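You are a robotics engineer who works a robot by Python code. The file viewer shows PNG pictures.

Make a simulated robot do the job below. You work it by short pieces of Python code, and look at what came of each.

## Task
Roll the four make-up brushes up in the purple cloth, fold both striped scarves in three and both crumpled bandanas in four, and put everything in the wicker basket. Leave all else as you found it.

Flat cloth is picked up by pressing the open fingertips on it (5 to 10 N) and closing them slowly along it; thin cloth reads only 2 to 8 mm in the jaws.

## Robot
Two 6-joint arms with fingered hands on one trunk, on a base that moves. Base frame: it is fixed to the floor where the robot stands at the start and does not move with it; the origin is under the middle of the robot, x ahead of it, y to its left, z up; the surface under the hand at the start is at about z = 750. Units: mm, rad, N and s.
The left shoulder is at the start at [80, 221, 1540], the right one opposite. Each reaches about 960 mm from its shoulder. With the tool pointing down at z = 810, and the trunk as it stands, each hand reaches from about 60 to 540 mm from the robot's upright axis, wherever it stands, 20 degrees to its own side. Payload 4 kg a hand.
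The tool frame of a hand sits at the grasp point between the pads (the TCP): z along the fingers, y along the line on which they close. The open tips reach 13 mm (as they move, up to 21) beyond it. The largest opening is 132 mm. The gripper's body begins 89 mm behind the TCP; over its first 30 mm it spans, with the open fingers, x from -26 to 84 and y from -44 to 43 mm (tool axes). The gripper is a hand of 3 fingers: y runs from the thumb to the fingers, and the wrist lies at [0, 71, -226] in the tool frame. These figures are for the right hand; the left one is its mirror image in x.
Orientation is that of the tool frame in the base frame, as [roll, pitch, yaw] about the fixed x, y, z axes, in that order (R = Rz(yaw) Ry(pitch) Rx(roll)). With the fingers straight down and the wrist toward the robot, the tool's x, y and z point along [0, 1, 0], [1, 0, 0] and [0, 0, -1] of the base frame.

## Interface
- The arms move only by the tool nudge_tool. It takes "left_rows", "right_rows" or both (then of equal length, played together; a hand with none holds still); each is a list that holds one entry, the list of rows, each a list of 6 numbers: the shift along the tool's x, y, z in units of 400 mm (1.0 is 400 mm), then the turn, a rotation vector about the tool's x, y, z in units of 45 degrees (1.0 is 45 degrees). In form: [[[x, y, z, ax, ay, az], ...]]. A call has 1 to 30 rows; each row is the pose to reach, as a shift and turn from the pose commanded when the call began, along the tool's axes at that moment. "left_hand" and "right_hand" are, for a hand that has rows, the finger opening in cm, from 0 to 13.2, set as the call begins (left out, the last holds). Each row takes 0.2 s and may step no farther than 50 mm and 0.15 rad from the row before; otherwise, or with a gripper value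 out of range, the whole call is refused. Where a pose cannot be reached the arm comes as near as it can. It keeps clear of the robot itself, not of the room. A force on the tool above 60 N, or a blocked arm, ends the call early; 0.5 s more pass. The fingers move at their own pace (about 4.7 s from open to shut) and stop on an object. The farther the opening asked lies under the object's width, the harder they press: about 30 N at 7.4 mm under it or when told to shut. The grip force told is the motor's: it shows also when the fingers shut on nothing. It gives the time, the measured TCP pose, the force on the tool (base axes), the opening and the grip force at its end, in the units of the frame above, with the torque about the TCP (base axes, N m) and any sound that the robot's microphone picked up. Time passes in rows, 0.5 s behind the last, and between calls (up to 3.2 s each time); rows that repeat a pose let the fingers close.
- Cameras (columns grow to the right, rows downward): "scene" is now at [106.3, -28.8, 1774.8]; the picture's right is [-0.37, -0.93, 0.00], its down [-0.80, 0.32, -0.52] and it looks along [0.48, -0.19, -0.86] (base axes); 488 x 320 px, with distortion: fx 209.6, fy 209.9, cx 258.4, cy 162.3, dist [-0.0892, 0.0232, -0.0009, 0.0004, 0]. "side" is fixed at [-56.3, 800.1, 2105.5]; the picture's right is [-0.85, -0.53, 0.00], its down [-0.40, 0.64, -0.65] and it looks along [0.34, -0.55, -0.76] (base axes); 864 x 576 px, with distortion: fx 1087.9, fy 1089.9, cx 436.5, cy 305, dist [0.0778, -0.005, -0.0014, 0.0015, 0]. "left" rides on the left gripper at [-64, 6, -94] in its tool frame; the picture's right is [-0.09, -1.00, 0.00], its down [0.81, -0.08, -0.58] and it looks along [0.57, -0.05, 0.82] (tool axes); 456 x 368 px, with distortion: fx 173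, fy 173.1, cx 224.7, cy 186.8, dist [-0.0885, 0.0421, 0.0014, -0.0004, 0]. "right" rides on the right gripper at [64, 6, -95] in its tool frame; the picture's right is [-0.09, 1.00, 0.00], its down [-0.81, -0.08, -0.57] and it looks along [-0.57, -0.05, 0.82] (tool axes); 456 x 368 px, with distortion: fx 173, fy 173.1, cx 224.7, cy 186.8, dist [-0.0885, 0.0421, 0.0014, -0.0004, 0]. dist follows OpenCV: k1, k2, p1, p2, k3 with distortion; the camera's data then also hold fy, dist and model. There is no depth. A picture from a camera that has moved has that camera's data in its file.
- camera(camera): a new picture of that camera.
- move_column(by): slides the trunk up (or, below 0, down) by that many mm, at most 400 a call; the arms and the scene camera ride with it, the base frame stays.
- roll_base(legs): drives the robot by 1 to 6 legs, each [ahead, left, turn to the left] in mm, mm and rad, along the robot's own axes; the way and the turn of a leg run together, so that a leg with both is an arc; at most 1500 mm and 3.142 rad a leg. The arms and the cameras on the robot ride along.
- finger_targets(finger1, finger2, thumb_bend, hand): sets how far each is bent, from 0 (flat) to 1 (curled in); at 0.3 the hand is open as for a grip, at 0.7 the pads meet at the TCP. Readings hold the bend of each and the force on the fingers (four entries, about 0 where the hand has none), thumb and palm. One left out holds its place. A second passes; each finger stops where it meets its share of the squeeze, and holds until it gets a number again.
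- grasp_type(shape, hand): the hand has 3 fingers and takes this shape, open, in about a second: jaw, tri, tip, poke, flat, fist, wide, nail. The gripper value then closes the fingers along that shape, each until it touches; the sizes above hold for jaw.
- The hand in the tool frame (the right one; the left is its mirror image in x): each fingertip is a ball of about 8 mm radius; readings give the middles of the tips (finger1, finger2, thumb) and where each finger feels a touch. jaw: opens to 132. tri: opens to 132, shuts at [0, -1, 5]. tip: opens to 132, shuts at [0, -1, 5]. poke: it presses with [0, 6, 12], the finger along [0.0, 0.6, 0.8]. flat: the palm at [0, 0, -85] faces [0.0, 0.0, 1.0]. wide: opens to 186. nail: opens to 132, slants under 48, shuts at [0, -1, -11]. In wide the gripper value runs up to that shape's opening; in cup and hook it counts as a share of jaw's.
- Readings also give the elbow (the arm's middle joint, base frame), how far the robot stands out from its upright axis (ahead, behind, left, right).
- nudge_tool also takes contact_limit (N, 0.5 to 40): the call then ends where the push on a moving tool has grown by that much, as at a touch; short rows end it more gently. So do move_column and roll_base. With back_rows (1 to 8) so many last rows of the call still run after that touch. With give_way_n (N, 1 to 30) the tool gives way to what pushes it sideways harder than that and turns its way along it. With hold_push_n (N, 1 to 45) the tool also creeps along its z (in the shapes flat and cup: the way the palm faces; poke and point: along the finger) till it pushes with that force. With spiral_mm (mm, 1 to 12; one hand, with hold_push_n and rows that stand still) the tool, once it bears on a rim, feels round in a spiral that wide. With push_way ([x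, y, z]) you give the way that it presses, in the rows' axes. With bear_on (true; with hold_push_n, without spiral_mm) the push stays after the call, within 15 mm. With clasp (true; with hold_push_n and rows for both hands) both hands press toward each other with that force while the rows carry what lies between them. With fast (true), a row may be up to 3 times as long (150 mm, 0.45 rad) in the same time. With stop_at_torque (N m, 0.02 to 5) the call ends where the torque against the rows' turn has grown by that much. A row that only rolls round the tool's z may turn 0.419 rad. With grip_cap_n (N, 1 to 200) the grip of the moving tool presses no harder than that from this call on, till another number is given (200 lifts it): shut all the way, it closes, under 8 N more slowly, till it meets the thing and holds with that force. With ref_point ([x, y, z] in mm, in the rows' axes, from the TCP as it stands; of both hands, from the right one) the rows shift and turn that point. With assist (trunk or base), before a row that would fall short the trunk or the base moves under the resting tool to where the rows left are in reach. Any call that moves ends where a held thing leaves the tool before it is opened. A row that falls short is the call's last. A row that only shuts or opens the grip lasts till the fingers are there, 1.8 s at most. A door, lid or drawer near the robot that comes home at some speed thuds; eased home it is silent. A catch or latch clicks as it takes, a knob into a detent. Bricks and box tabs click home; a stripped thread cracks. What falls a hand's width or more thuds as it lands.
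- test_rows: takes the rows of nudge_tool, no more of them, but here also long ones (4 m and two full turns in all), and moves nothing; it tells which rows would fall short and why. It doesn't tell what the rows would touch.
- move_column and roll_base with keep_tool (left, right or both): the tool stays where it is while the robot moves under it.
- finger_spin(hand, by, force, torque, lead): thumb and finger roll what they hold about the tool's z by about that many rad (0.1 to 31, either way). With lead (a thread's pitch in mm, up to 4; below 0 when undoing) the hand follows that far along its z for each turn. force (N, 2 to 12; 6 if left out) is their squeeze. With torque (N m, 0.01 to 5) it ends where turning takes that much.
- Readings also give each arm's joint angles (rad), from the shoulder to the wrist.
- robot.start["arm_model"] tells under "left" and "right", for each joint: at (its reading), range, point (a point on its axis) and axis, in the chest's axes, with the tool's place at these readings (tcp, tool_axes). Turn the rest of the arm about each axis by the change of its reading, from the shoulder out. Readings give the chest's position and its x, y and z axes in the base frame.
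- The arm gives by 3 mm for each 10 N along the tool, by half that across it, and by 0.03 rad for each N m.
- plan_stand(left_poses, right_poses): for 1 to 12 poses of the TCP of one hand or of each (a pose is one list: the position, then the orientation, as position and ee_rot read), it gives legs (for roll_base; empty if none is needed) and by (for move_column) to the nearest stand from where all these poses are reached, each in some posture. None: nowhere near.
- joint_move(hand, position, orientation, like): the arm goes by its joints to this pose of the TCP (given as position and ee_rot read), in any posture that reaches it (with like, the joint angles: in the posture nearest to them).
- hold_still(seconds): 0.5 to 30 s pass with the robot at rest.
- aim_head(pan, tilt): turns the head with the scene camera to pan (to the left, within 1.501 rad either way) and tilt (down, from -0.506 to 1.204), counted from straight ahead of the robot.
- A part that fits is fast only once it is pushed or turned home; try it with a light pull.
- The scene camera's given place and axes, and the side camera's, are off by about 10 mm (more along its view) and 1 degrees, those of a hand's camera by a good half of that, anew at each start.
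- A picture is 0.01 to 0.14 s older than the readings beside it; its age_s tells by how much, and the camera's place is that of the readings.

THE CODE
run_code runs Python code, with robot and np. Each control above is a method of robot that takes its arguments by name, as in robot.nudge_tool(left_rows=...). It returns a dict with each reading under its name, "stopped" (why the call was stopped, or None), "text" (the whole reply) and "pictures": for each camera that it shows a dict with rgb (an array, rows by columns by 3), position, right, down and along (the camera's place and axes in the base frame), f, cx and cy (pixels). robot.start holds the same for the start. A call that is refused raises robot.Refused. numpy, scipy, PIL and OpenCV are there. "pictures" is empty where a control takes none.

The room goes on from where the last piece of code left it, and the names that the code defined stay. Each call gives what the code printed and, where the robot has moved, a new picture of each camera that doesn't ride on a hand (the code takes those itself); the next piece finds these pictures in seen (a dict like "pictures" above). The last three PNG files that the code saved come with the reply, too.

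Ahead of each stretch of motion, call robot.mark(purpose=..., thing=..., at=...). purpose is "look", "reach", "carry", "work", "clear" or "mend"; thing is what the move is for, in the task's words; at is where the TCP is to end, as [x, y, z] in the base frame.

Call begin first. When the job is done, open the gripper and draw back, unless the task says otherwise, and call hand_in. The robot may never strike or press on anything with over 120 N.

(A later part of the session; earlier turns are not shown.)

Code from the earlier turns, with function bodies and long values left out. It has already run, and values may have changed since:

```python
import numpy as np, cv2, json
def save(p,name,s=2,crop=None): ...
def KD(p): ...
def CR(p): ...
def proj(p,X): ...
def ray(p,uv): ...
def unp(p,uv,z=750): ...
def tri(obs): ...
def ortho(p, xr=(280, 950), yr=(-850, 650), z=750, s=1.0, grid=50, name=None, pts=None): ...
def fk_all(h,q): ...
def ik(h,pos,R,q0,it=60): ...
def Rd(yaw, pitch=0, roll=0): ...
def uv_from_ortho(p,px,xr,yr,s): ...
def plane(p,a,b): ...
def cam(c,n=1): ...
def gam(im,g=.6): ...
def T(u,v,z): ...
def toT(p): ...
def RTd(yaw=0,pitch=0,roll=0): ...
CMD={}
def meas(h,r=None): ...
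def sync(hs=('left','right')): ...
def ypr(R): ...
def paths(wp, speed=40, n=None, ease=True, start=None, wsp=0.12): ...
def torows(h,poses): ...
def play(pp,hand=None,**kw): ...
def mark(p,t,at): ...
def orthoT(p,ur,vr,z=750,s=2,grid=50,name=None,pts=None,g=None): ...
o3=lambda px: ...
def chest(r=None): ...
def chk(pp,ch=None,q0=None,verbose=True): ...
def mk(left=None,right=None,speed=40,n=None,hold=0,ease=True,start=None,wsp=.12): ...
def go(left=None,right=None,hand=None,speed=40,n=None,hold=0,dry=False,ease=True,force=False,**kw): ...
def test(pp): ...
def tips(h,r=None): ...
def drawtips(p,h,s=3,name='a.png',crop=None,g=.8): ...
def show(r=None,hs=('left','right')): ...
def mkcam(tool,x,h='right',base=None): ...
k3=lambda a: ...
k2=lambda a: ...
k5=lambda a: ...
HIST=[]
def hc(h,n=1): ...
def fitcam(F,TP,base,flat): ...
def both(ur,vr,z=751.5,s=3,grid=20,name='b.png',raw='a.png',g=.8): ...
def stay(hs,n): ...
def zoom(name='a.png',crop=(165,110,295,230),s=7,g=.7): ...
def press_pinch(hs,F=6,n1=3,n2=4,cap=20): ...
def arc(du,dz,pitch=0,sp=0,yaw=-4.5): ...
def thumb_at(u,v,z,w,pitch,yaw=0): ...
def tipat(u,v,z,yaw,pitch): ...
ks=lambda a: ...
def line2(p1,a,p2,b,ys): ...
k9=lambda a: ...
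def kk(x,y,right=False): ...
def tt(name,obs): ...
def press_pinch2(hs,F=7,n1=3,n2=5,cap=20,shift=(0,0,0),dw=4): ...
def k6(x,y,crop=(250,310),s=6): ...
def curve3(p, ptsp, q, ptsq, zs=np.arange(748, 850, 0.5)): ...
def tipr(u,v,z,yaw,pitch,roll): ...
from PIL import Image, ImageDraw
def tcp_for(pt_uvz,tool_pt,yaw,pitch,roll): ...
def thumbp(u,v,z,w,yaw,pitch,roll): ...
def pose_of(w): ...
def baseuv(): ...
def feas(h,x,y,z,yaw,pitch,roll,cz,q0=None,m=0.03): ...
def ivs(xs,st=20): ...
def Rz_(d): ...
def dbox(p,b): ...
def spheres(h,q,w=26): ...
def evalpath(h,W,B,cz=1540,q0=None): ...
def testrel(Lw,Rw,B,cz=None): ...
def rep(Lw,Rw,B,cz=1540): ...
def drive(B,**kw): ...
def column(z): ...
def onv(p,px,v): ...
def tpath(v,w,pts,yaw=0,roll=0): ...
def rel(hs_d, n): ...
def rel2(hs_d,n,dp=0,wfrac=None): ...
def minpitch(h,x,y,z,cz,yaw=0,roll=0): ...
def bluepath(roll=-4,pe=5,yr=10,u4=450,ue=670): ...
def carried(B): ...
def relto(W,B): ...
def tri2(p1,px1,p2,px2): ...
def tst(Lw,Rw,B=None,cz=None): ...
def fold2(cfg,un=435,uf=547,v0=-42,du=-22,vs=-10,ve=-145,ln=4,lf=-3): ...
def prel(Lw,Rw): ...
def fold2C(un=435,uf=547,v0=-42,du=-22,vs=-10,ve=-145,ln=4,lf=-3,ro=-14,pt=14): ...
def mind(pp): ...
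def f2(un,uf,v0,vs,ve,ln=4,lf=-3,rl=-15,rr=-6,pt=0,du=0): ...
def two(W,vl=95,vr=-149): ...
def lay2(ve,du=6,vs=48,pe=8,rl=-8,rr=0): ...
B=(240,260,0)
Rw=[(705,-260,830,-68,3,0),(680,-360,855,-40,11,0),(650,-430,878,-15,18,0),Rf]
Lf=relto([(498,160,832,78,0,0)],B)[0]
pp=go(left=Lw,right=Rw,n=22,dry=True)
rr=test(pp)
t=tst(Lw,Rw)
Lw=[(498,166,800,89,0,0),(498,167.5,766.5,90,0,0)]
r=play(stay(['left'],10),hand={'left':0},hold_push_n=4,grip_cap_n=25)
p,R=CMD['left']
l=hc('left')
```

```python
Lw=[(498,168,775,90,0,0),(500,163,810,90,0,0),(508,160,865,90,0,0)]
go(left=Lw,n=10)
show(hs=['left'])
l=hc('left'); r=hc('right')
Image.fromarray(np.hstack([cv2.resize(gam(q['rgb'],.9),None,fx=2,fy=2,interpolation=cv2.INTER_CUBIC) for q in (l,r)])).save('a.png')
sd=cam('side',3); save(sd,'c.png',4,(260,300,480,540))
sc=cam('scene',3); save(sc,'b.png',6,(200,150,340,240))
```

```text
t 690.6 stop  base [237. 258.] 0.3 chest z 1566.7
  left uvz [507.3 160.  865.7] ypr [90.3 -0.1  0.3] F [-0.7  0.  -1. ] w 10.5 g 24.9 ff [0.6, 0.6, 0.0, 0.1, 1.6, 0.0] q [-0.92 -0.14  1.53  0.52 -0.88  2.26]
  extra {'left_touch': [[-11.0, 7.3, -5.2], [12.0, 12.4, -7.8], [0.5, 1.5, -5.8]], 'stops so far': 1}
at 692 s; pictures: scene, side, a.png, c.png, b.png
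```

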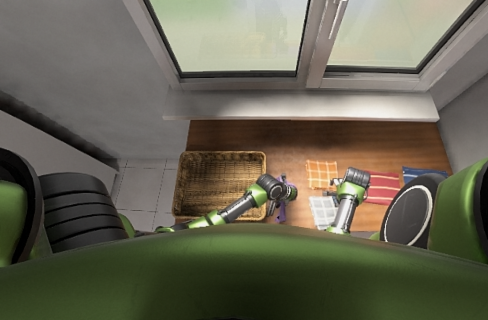

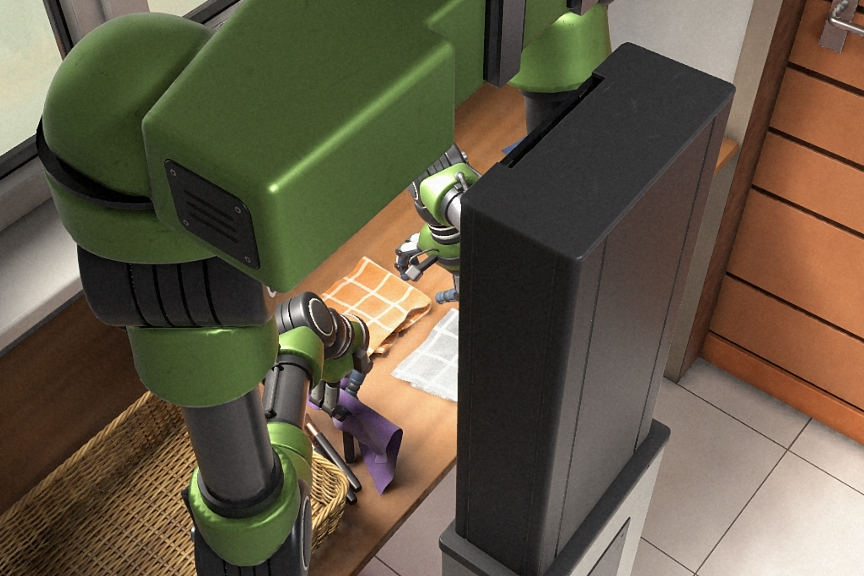

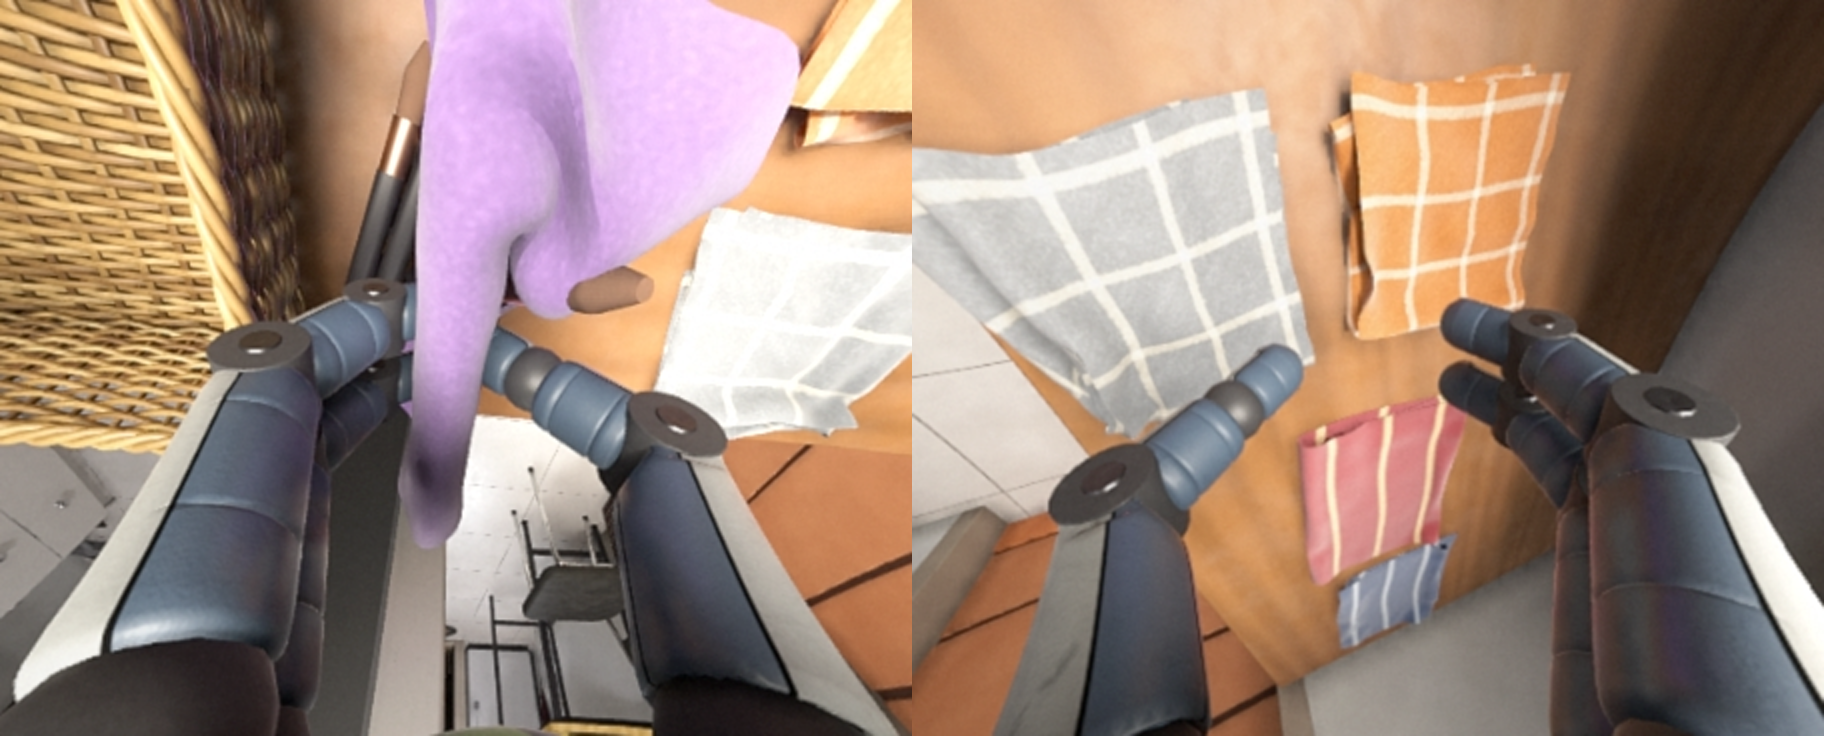

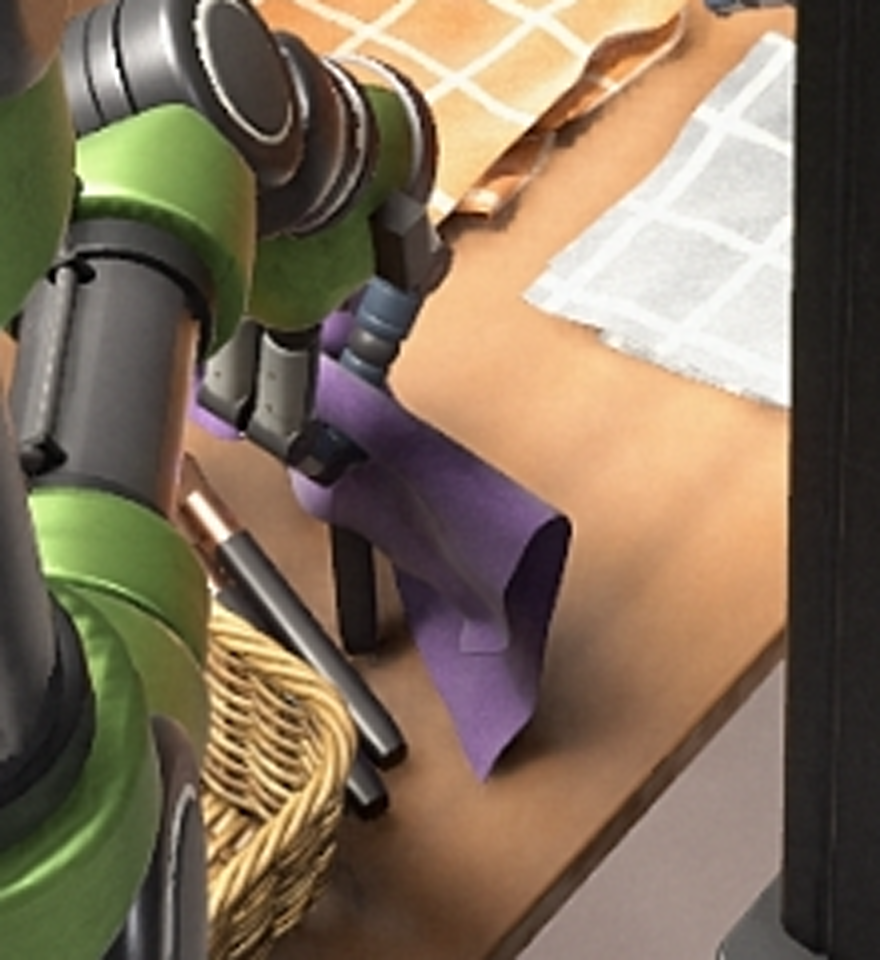

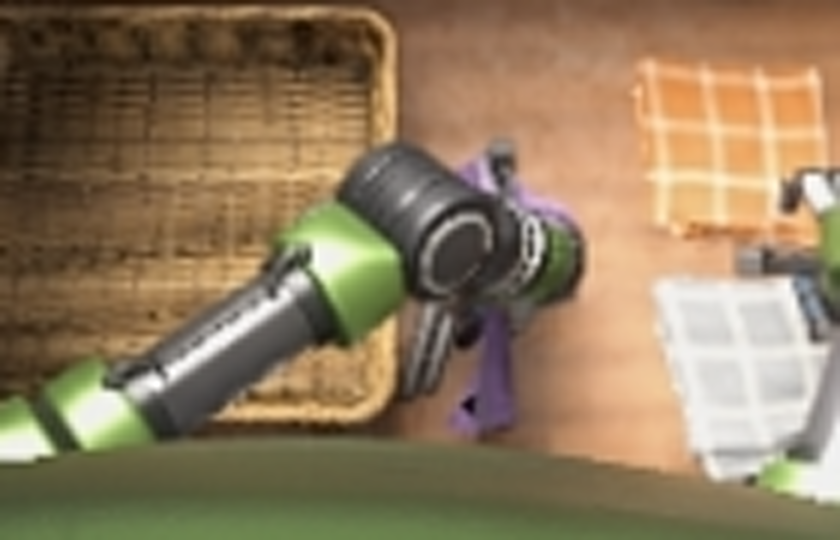

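```python
l=hc('left',4); save(gam(l['rgb'],1.0),'a.png',3)
sd=cam('side',8); save(gam(sd['rgb'],.7),'b.png',7,(290,360,420,515))
st=robot.start['pictures']; print(list(st))
Image.fromarray(np.hstack([orthoT(st['side'],(350,950),(-400,400),752,1.2,50,g=.9),orthoT(st['scene'],(350,950),(-400,400),752,1.2,50,g=.9)])).save('c.png')
print(len(HIST))
import types
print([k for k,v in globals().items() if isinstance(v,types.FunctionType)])
```

```text
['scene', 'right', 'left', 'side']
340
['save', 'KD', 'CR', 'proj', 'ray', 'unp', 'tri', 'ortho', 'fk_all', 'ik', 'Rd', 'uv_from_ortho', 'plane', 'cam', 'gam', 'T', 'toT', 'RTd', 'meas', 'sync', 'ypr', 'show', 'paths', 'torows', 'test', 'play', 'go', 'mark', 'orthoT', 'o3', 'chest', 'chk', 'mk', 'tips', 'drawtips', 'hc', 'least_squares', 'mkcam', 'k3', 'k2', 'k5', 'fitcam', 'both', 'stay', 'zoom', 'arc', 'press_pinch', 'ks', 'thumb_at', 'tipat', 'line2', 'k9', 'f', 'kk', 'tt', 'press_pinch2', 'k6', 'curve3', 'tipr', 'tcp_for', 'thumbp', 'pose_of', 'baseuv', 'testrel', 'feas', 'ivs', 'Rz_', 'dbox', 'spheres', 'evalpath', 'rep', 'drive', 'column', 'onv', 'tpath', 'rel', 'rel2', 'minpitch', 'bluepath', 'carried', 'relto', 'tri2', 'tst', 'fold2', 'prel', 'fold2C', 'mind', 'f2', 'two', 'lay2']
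at 692 s; pictures: a.png, b.png, c.png
```

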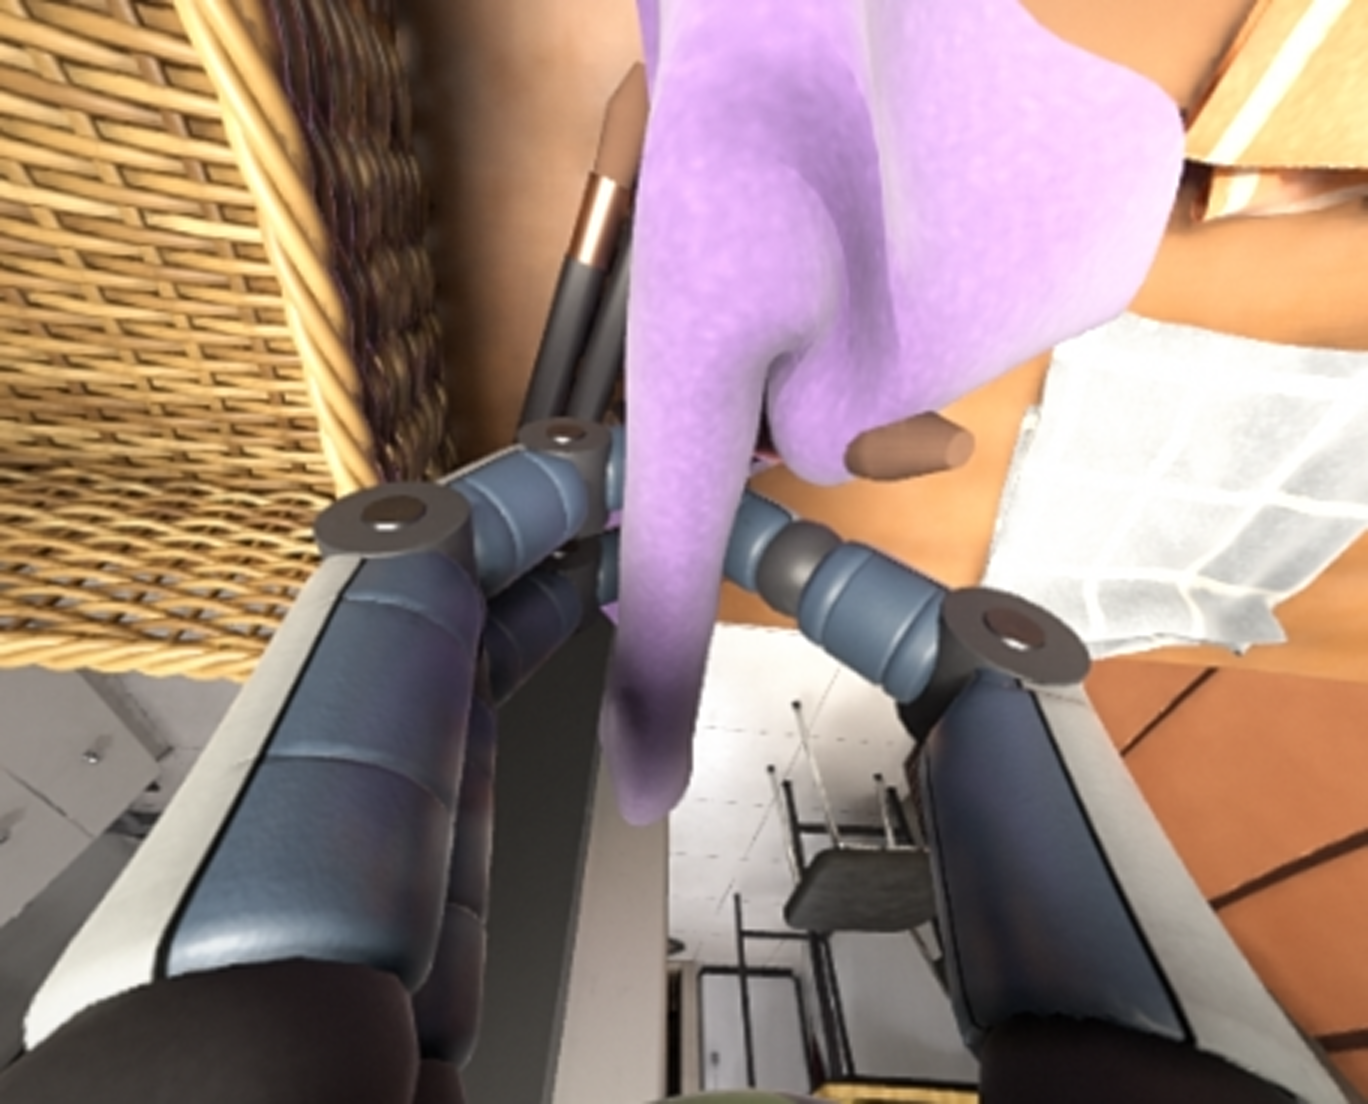

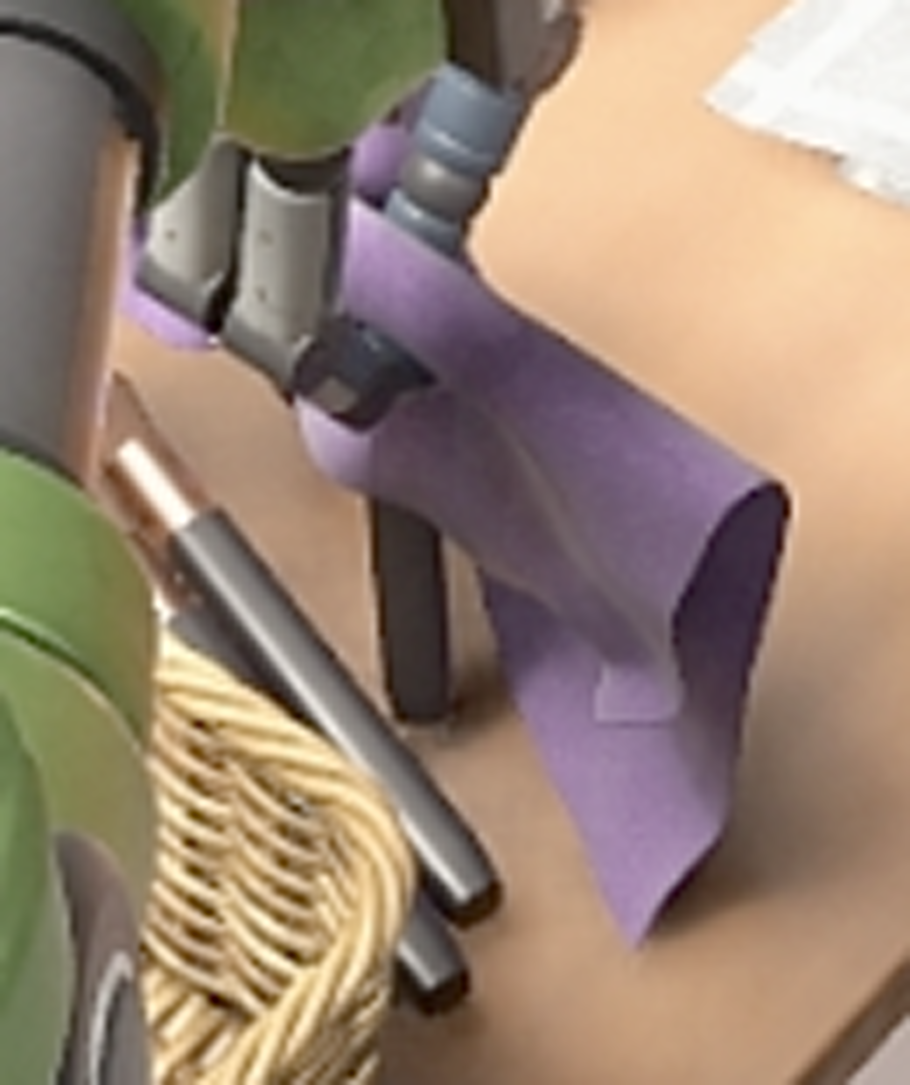

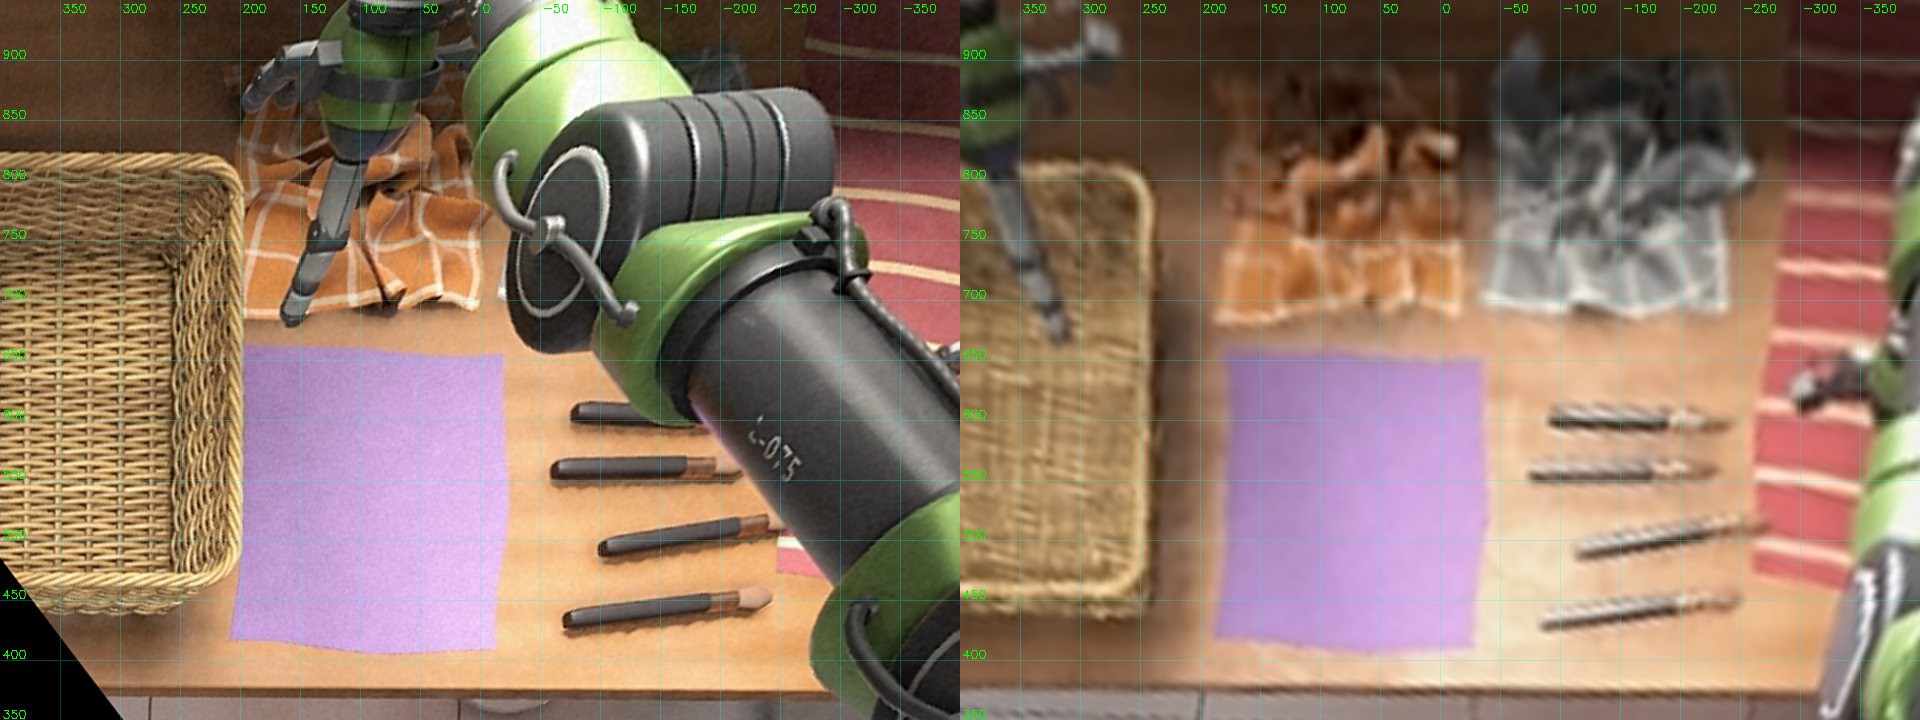

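```python
def sheet(ix,name,cols=7,s=.6):
    ims=[]
    for i in ix:
        q=HIST[i]; im=cv2.resize(gam(q['rgb'],.9),None,fx=s,fy=s,interpolation=cv2.INTER_AREA).copy()
        p,R=q['tool']; t=toT(p); y=ypr(R); tp=np.array(q['tips']); w=(tp[0][1]+tp[1][1])/2-tp[2][1]-17
        for k,tx in enumerate([f"{i} {q['hand'][0]} {t[0]:.0f},{t[1]:.0f},{t[2]:.0f}",f"y{y[0]:.0f} p{y[1]:.0f} r{y[2]:.0f} w{w:.0f}"]):
            cv2.putText(im,tx,(3,14+16*k),cv2.FONT_HERSHEY_SIMPLEX,.5,(0,0,0),3); cv2.putText(im,tx,(3,14+16*k),cv2.FONT_HERSHEY_SIMPLEX,.5,(255,255,0),1)
        ims.append(im)
    while len(ims)%cols: ims.append(np.zeros_like(ims[0]))
    Image.fromarray(np.vstack([np.hstack(ims[r*cols:(r+1)*cols]) for r in range(len(ims)//cols)])).save(name)
sheet(range(0,42),'a.png'); sheet(range(42,84),'b.png'); sheet(range(84,126),'c.png')
```

```text
at 692 s; pictures: a.png, b.png, c.png
```

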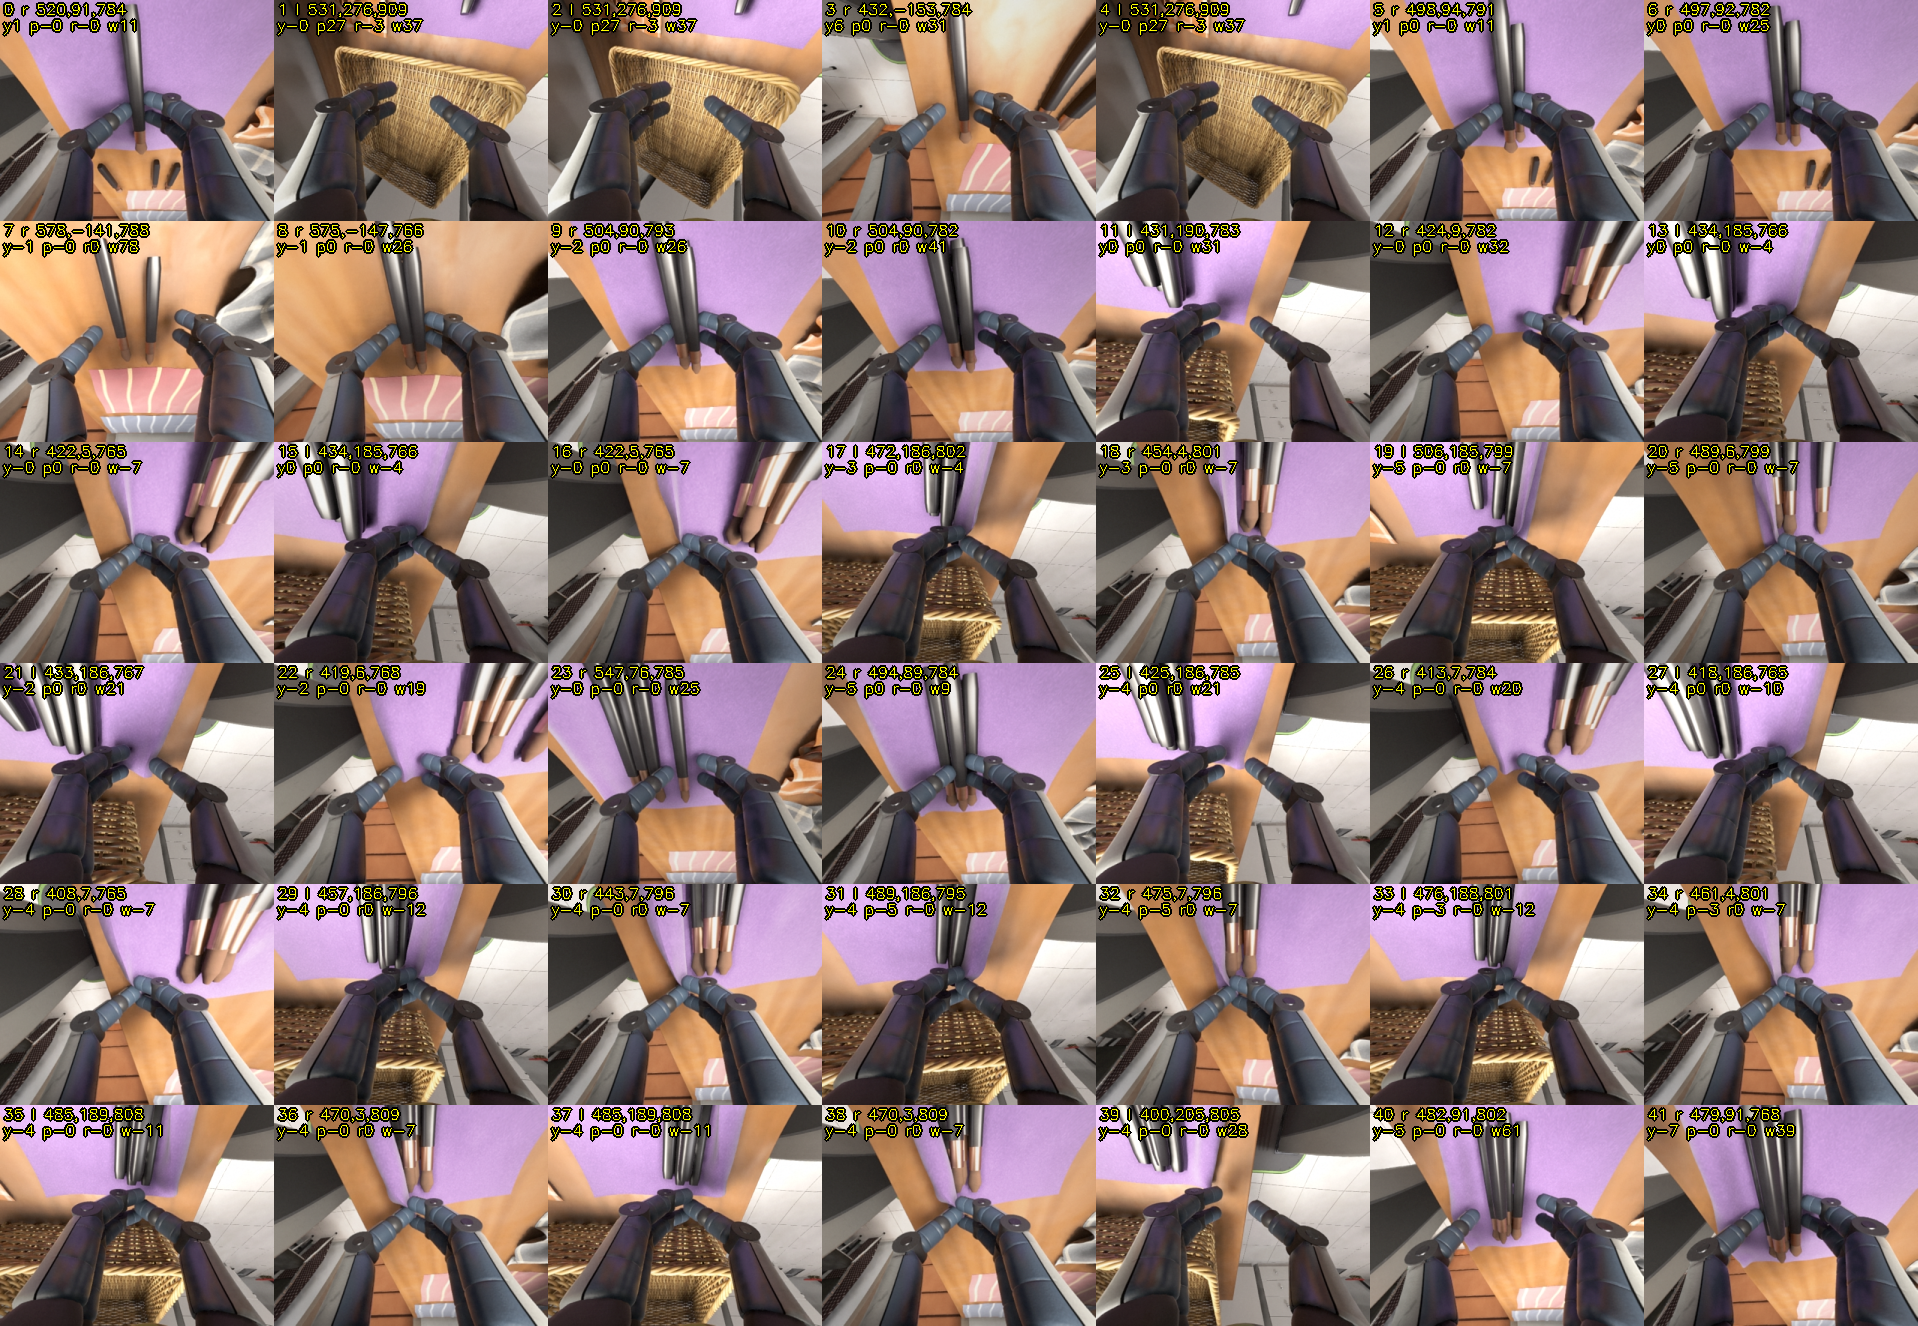

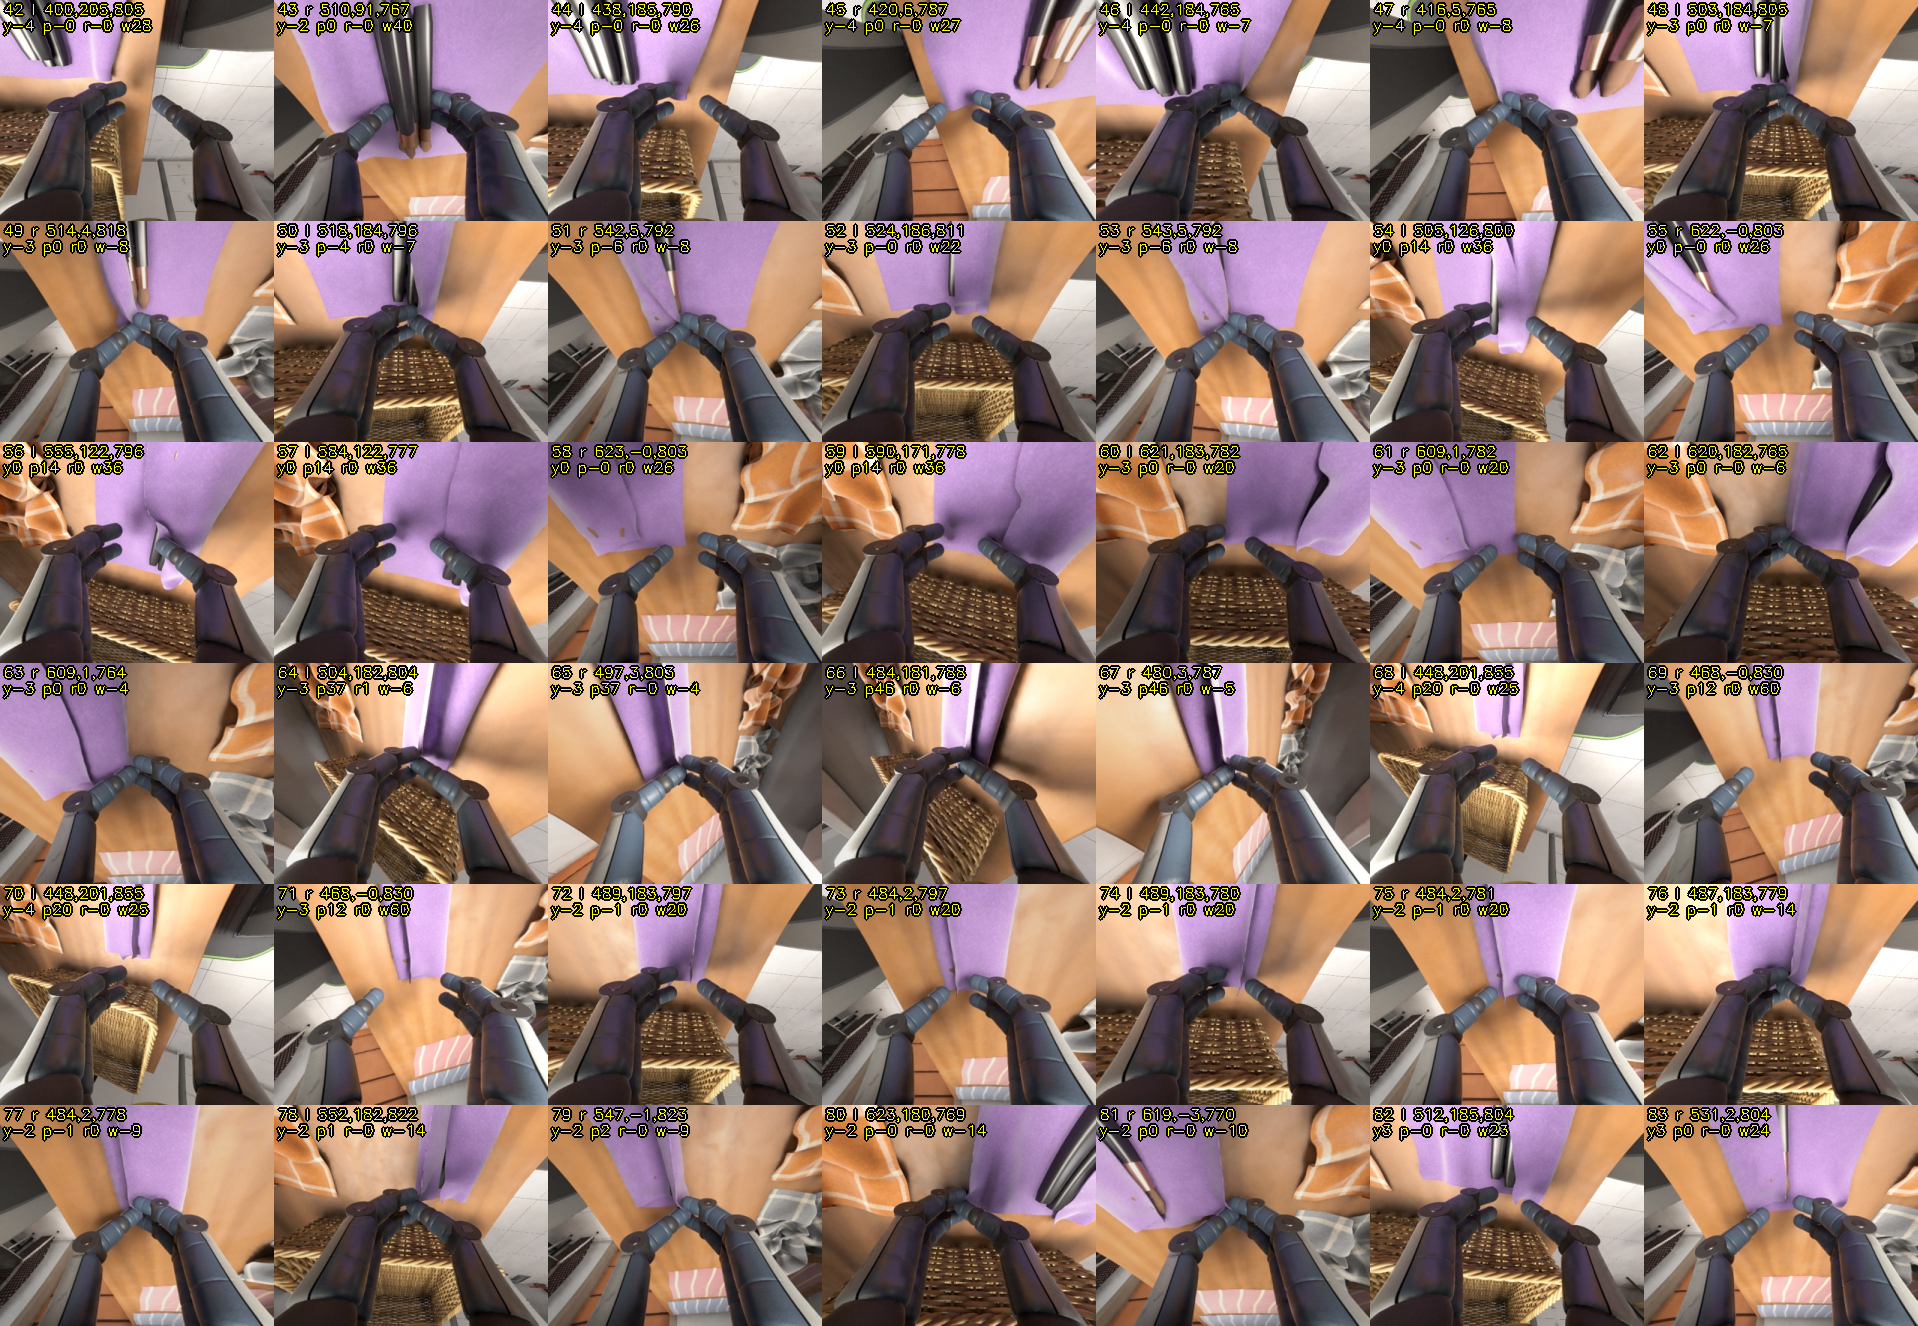

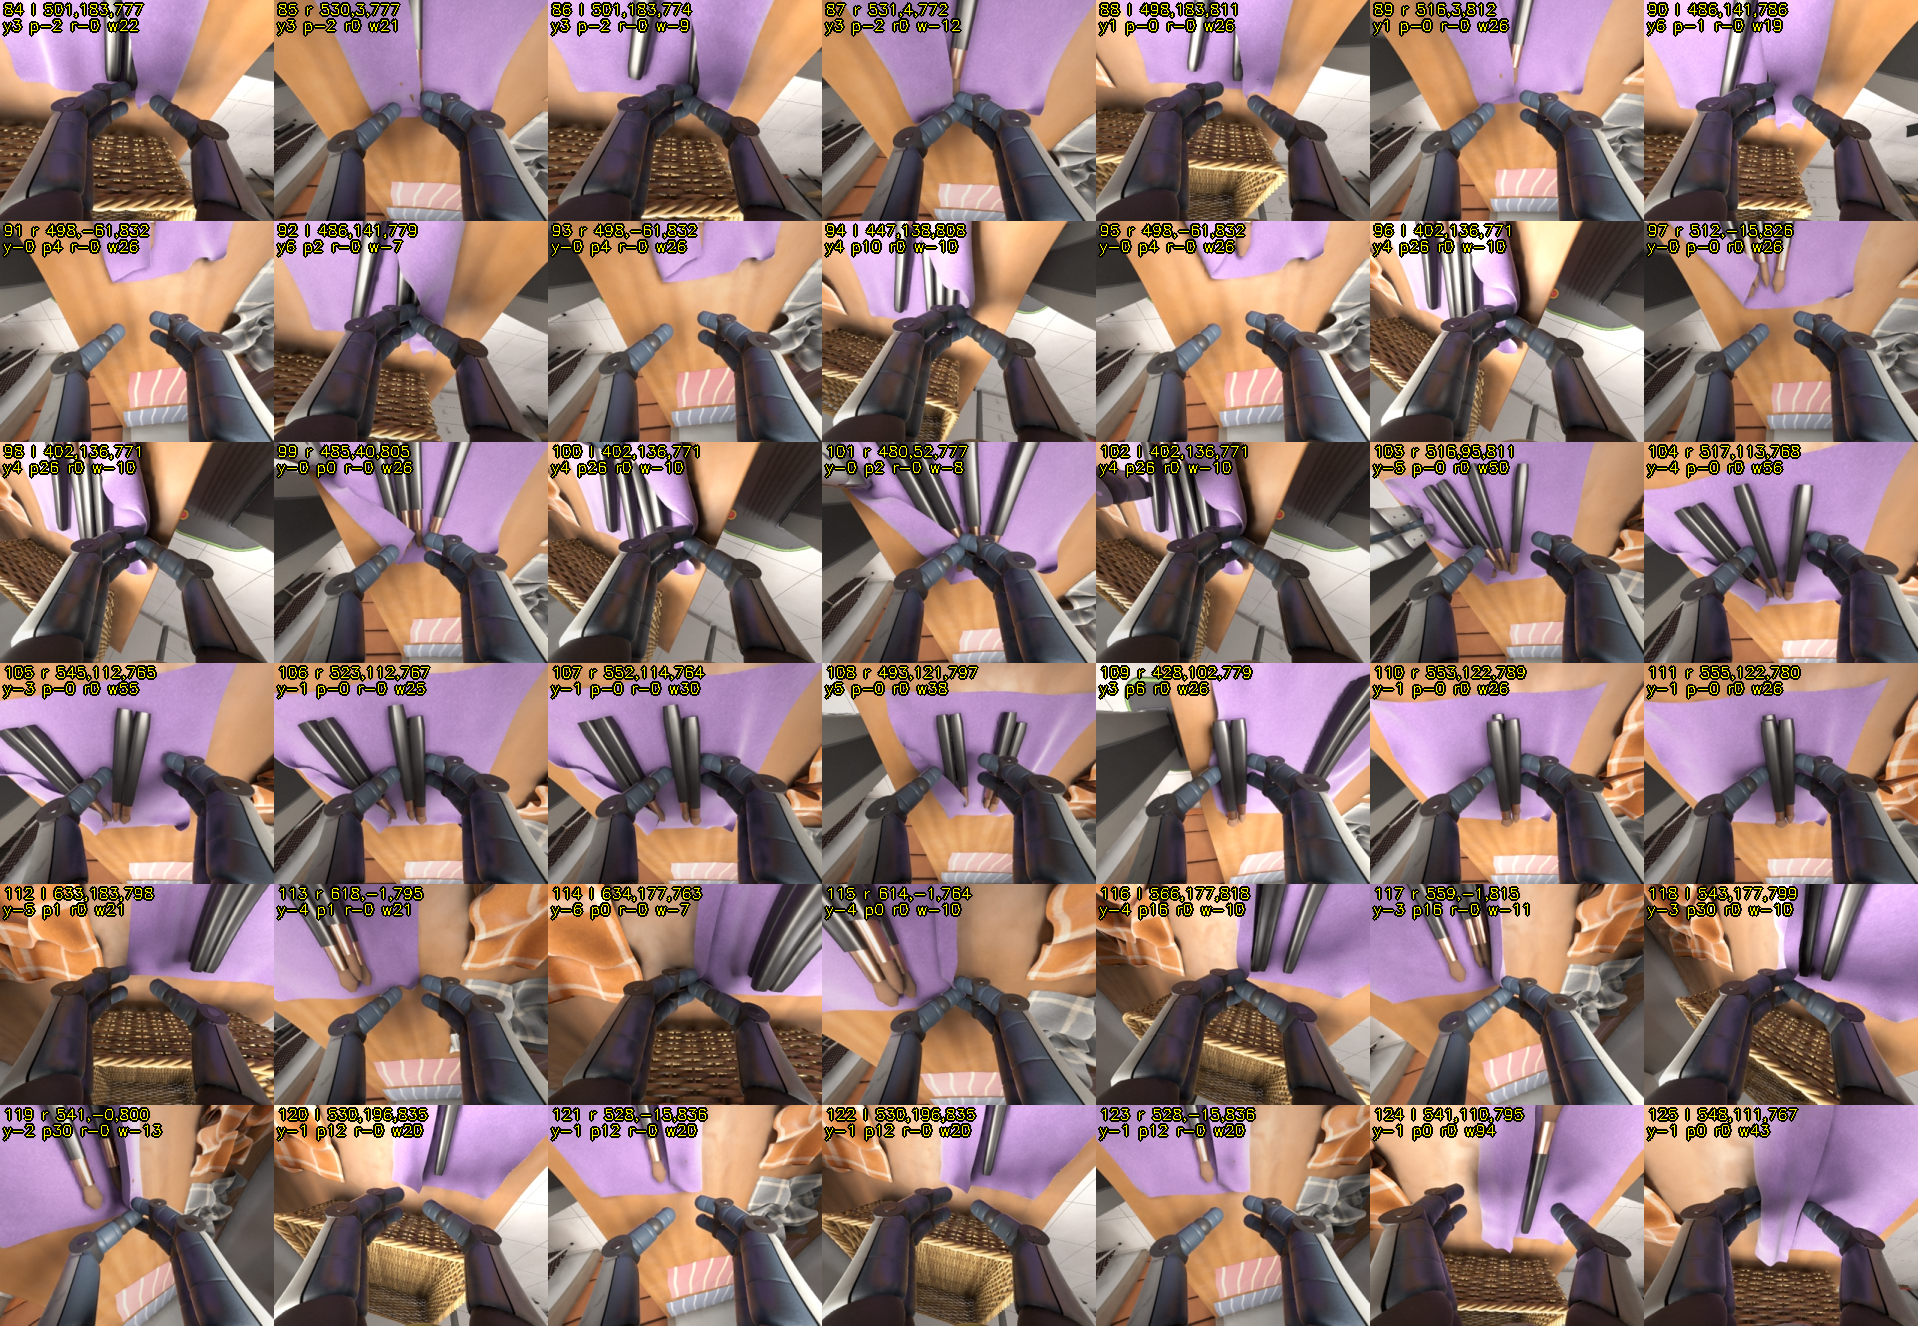

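```python
sheet(range(122,146),'a.png',cols=6,s=.7); sheet(range(146,170),'b.png',cols=6,s=.7); sheet(range(170,194),'c.png',cols=6,s=.7)
```

```text
at 692 s; pictures: a.png, b.png, c.png
```

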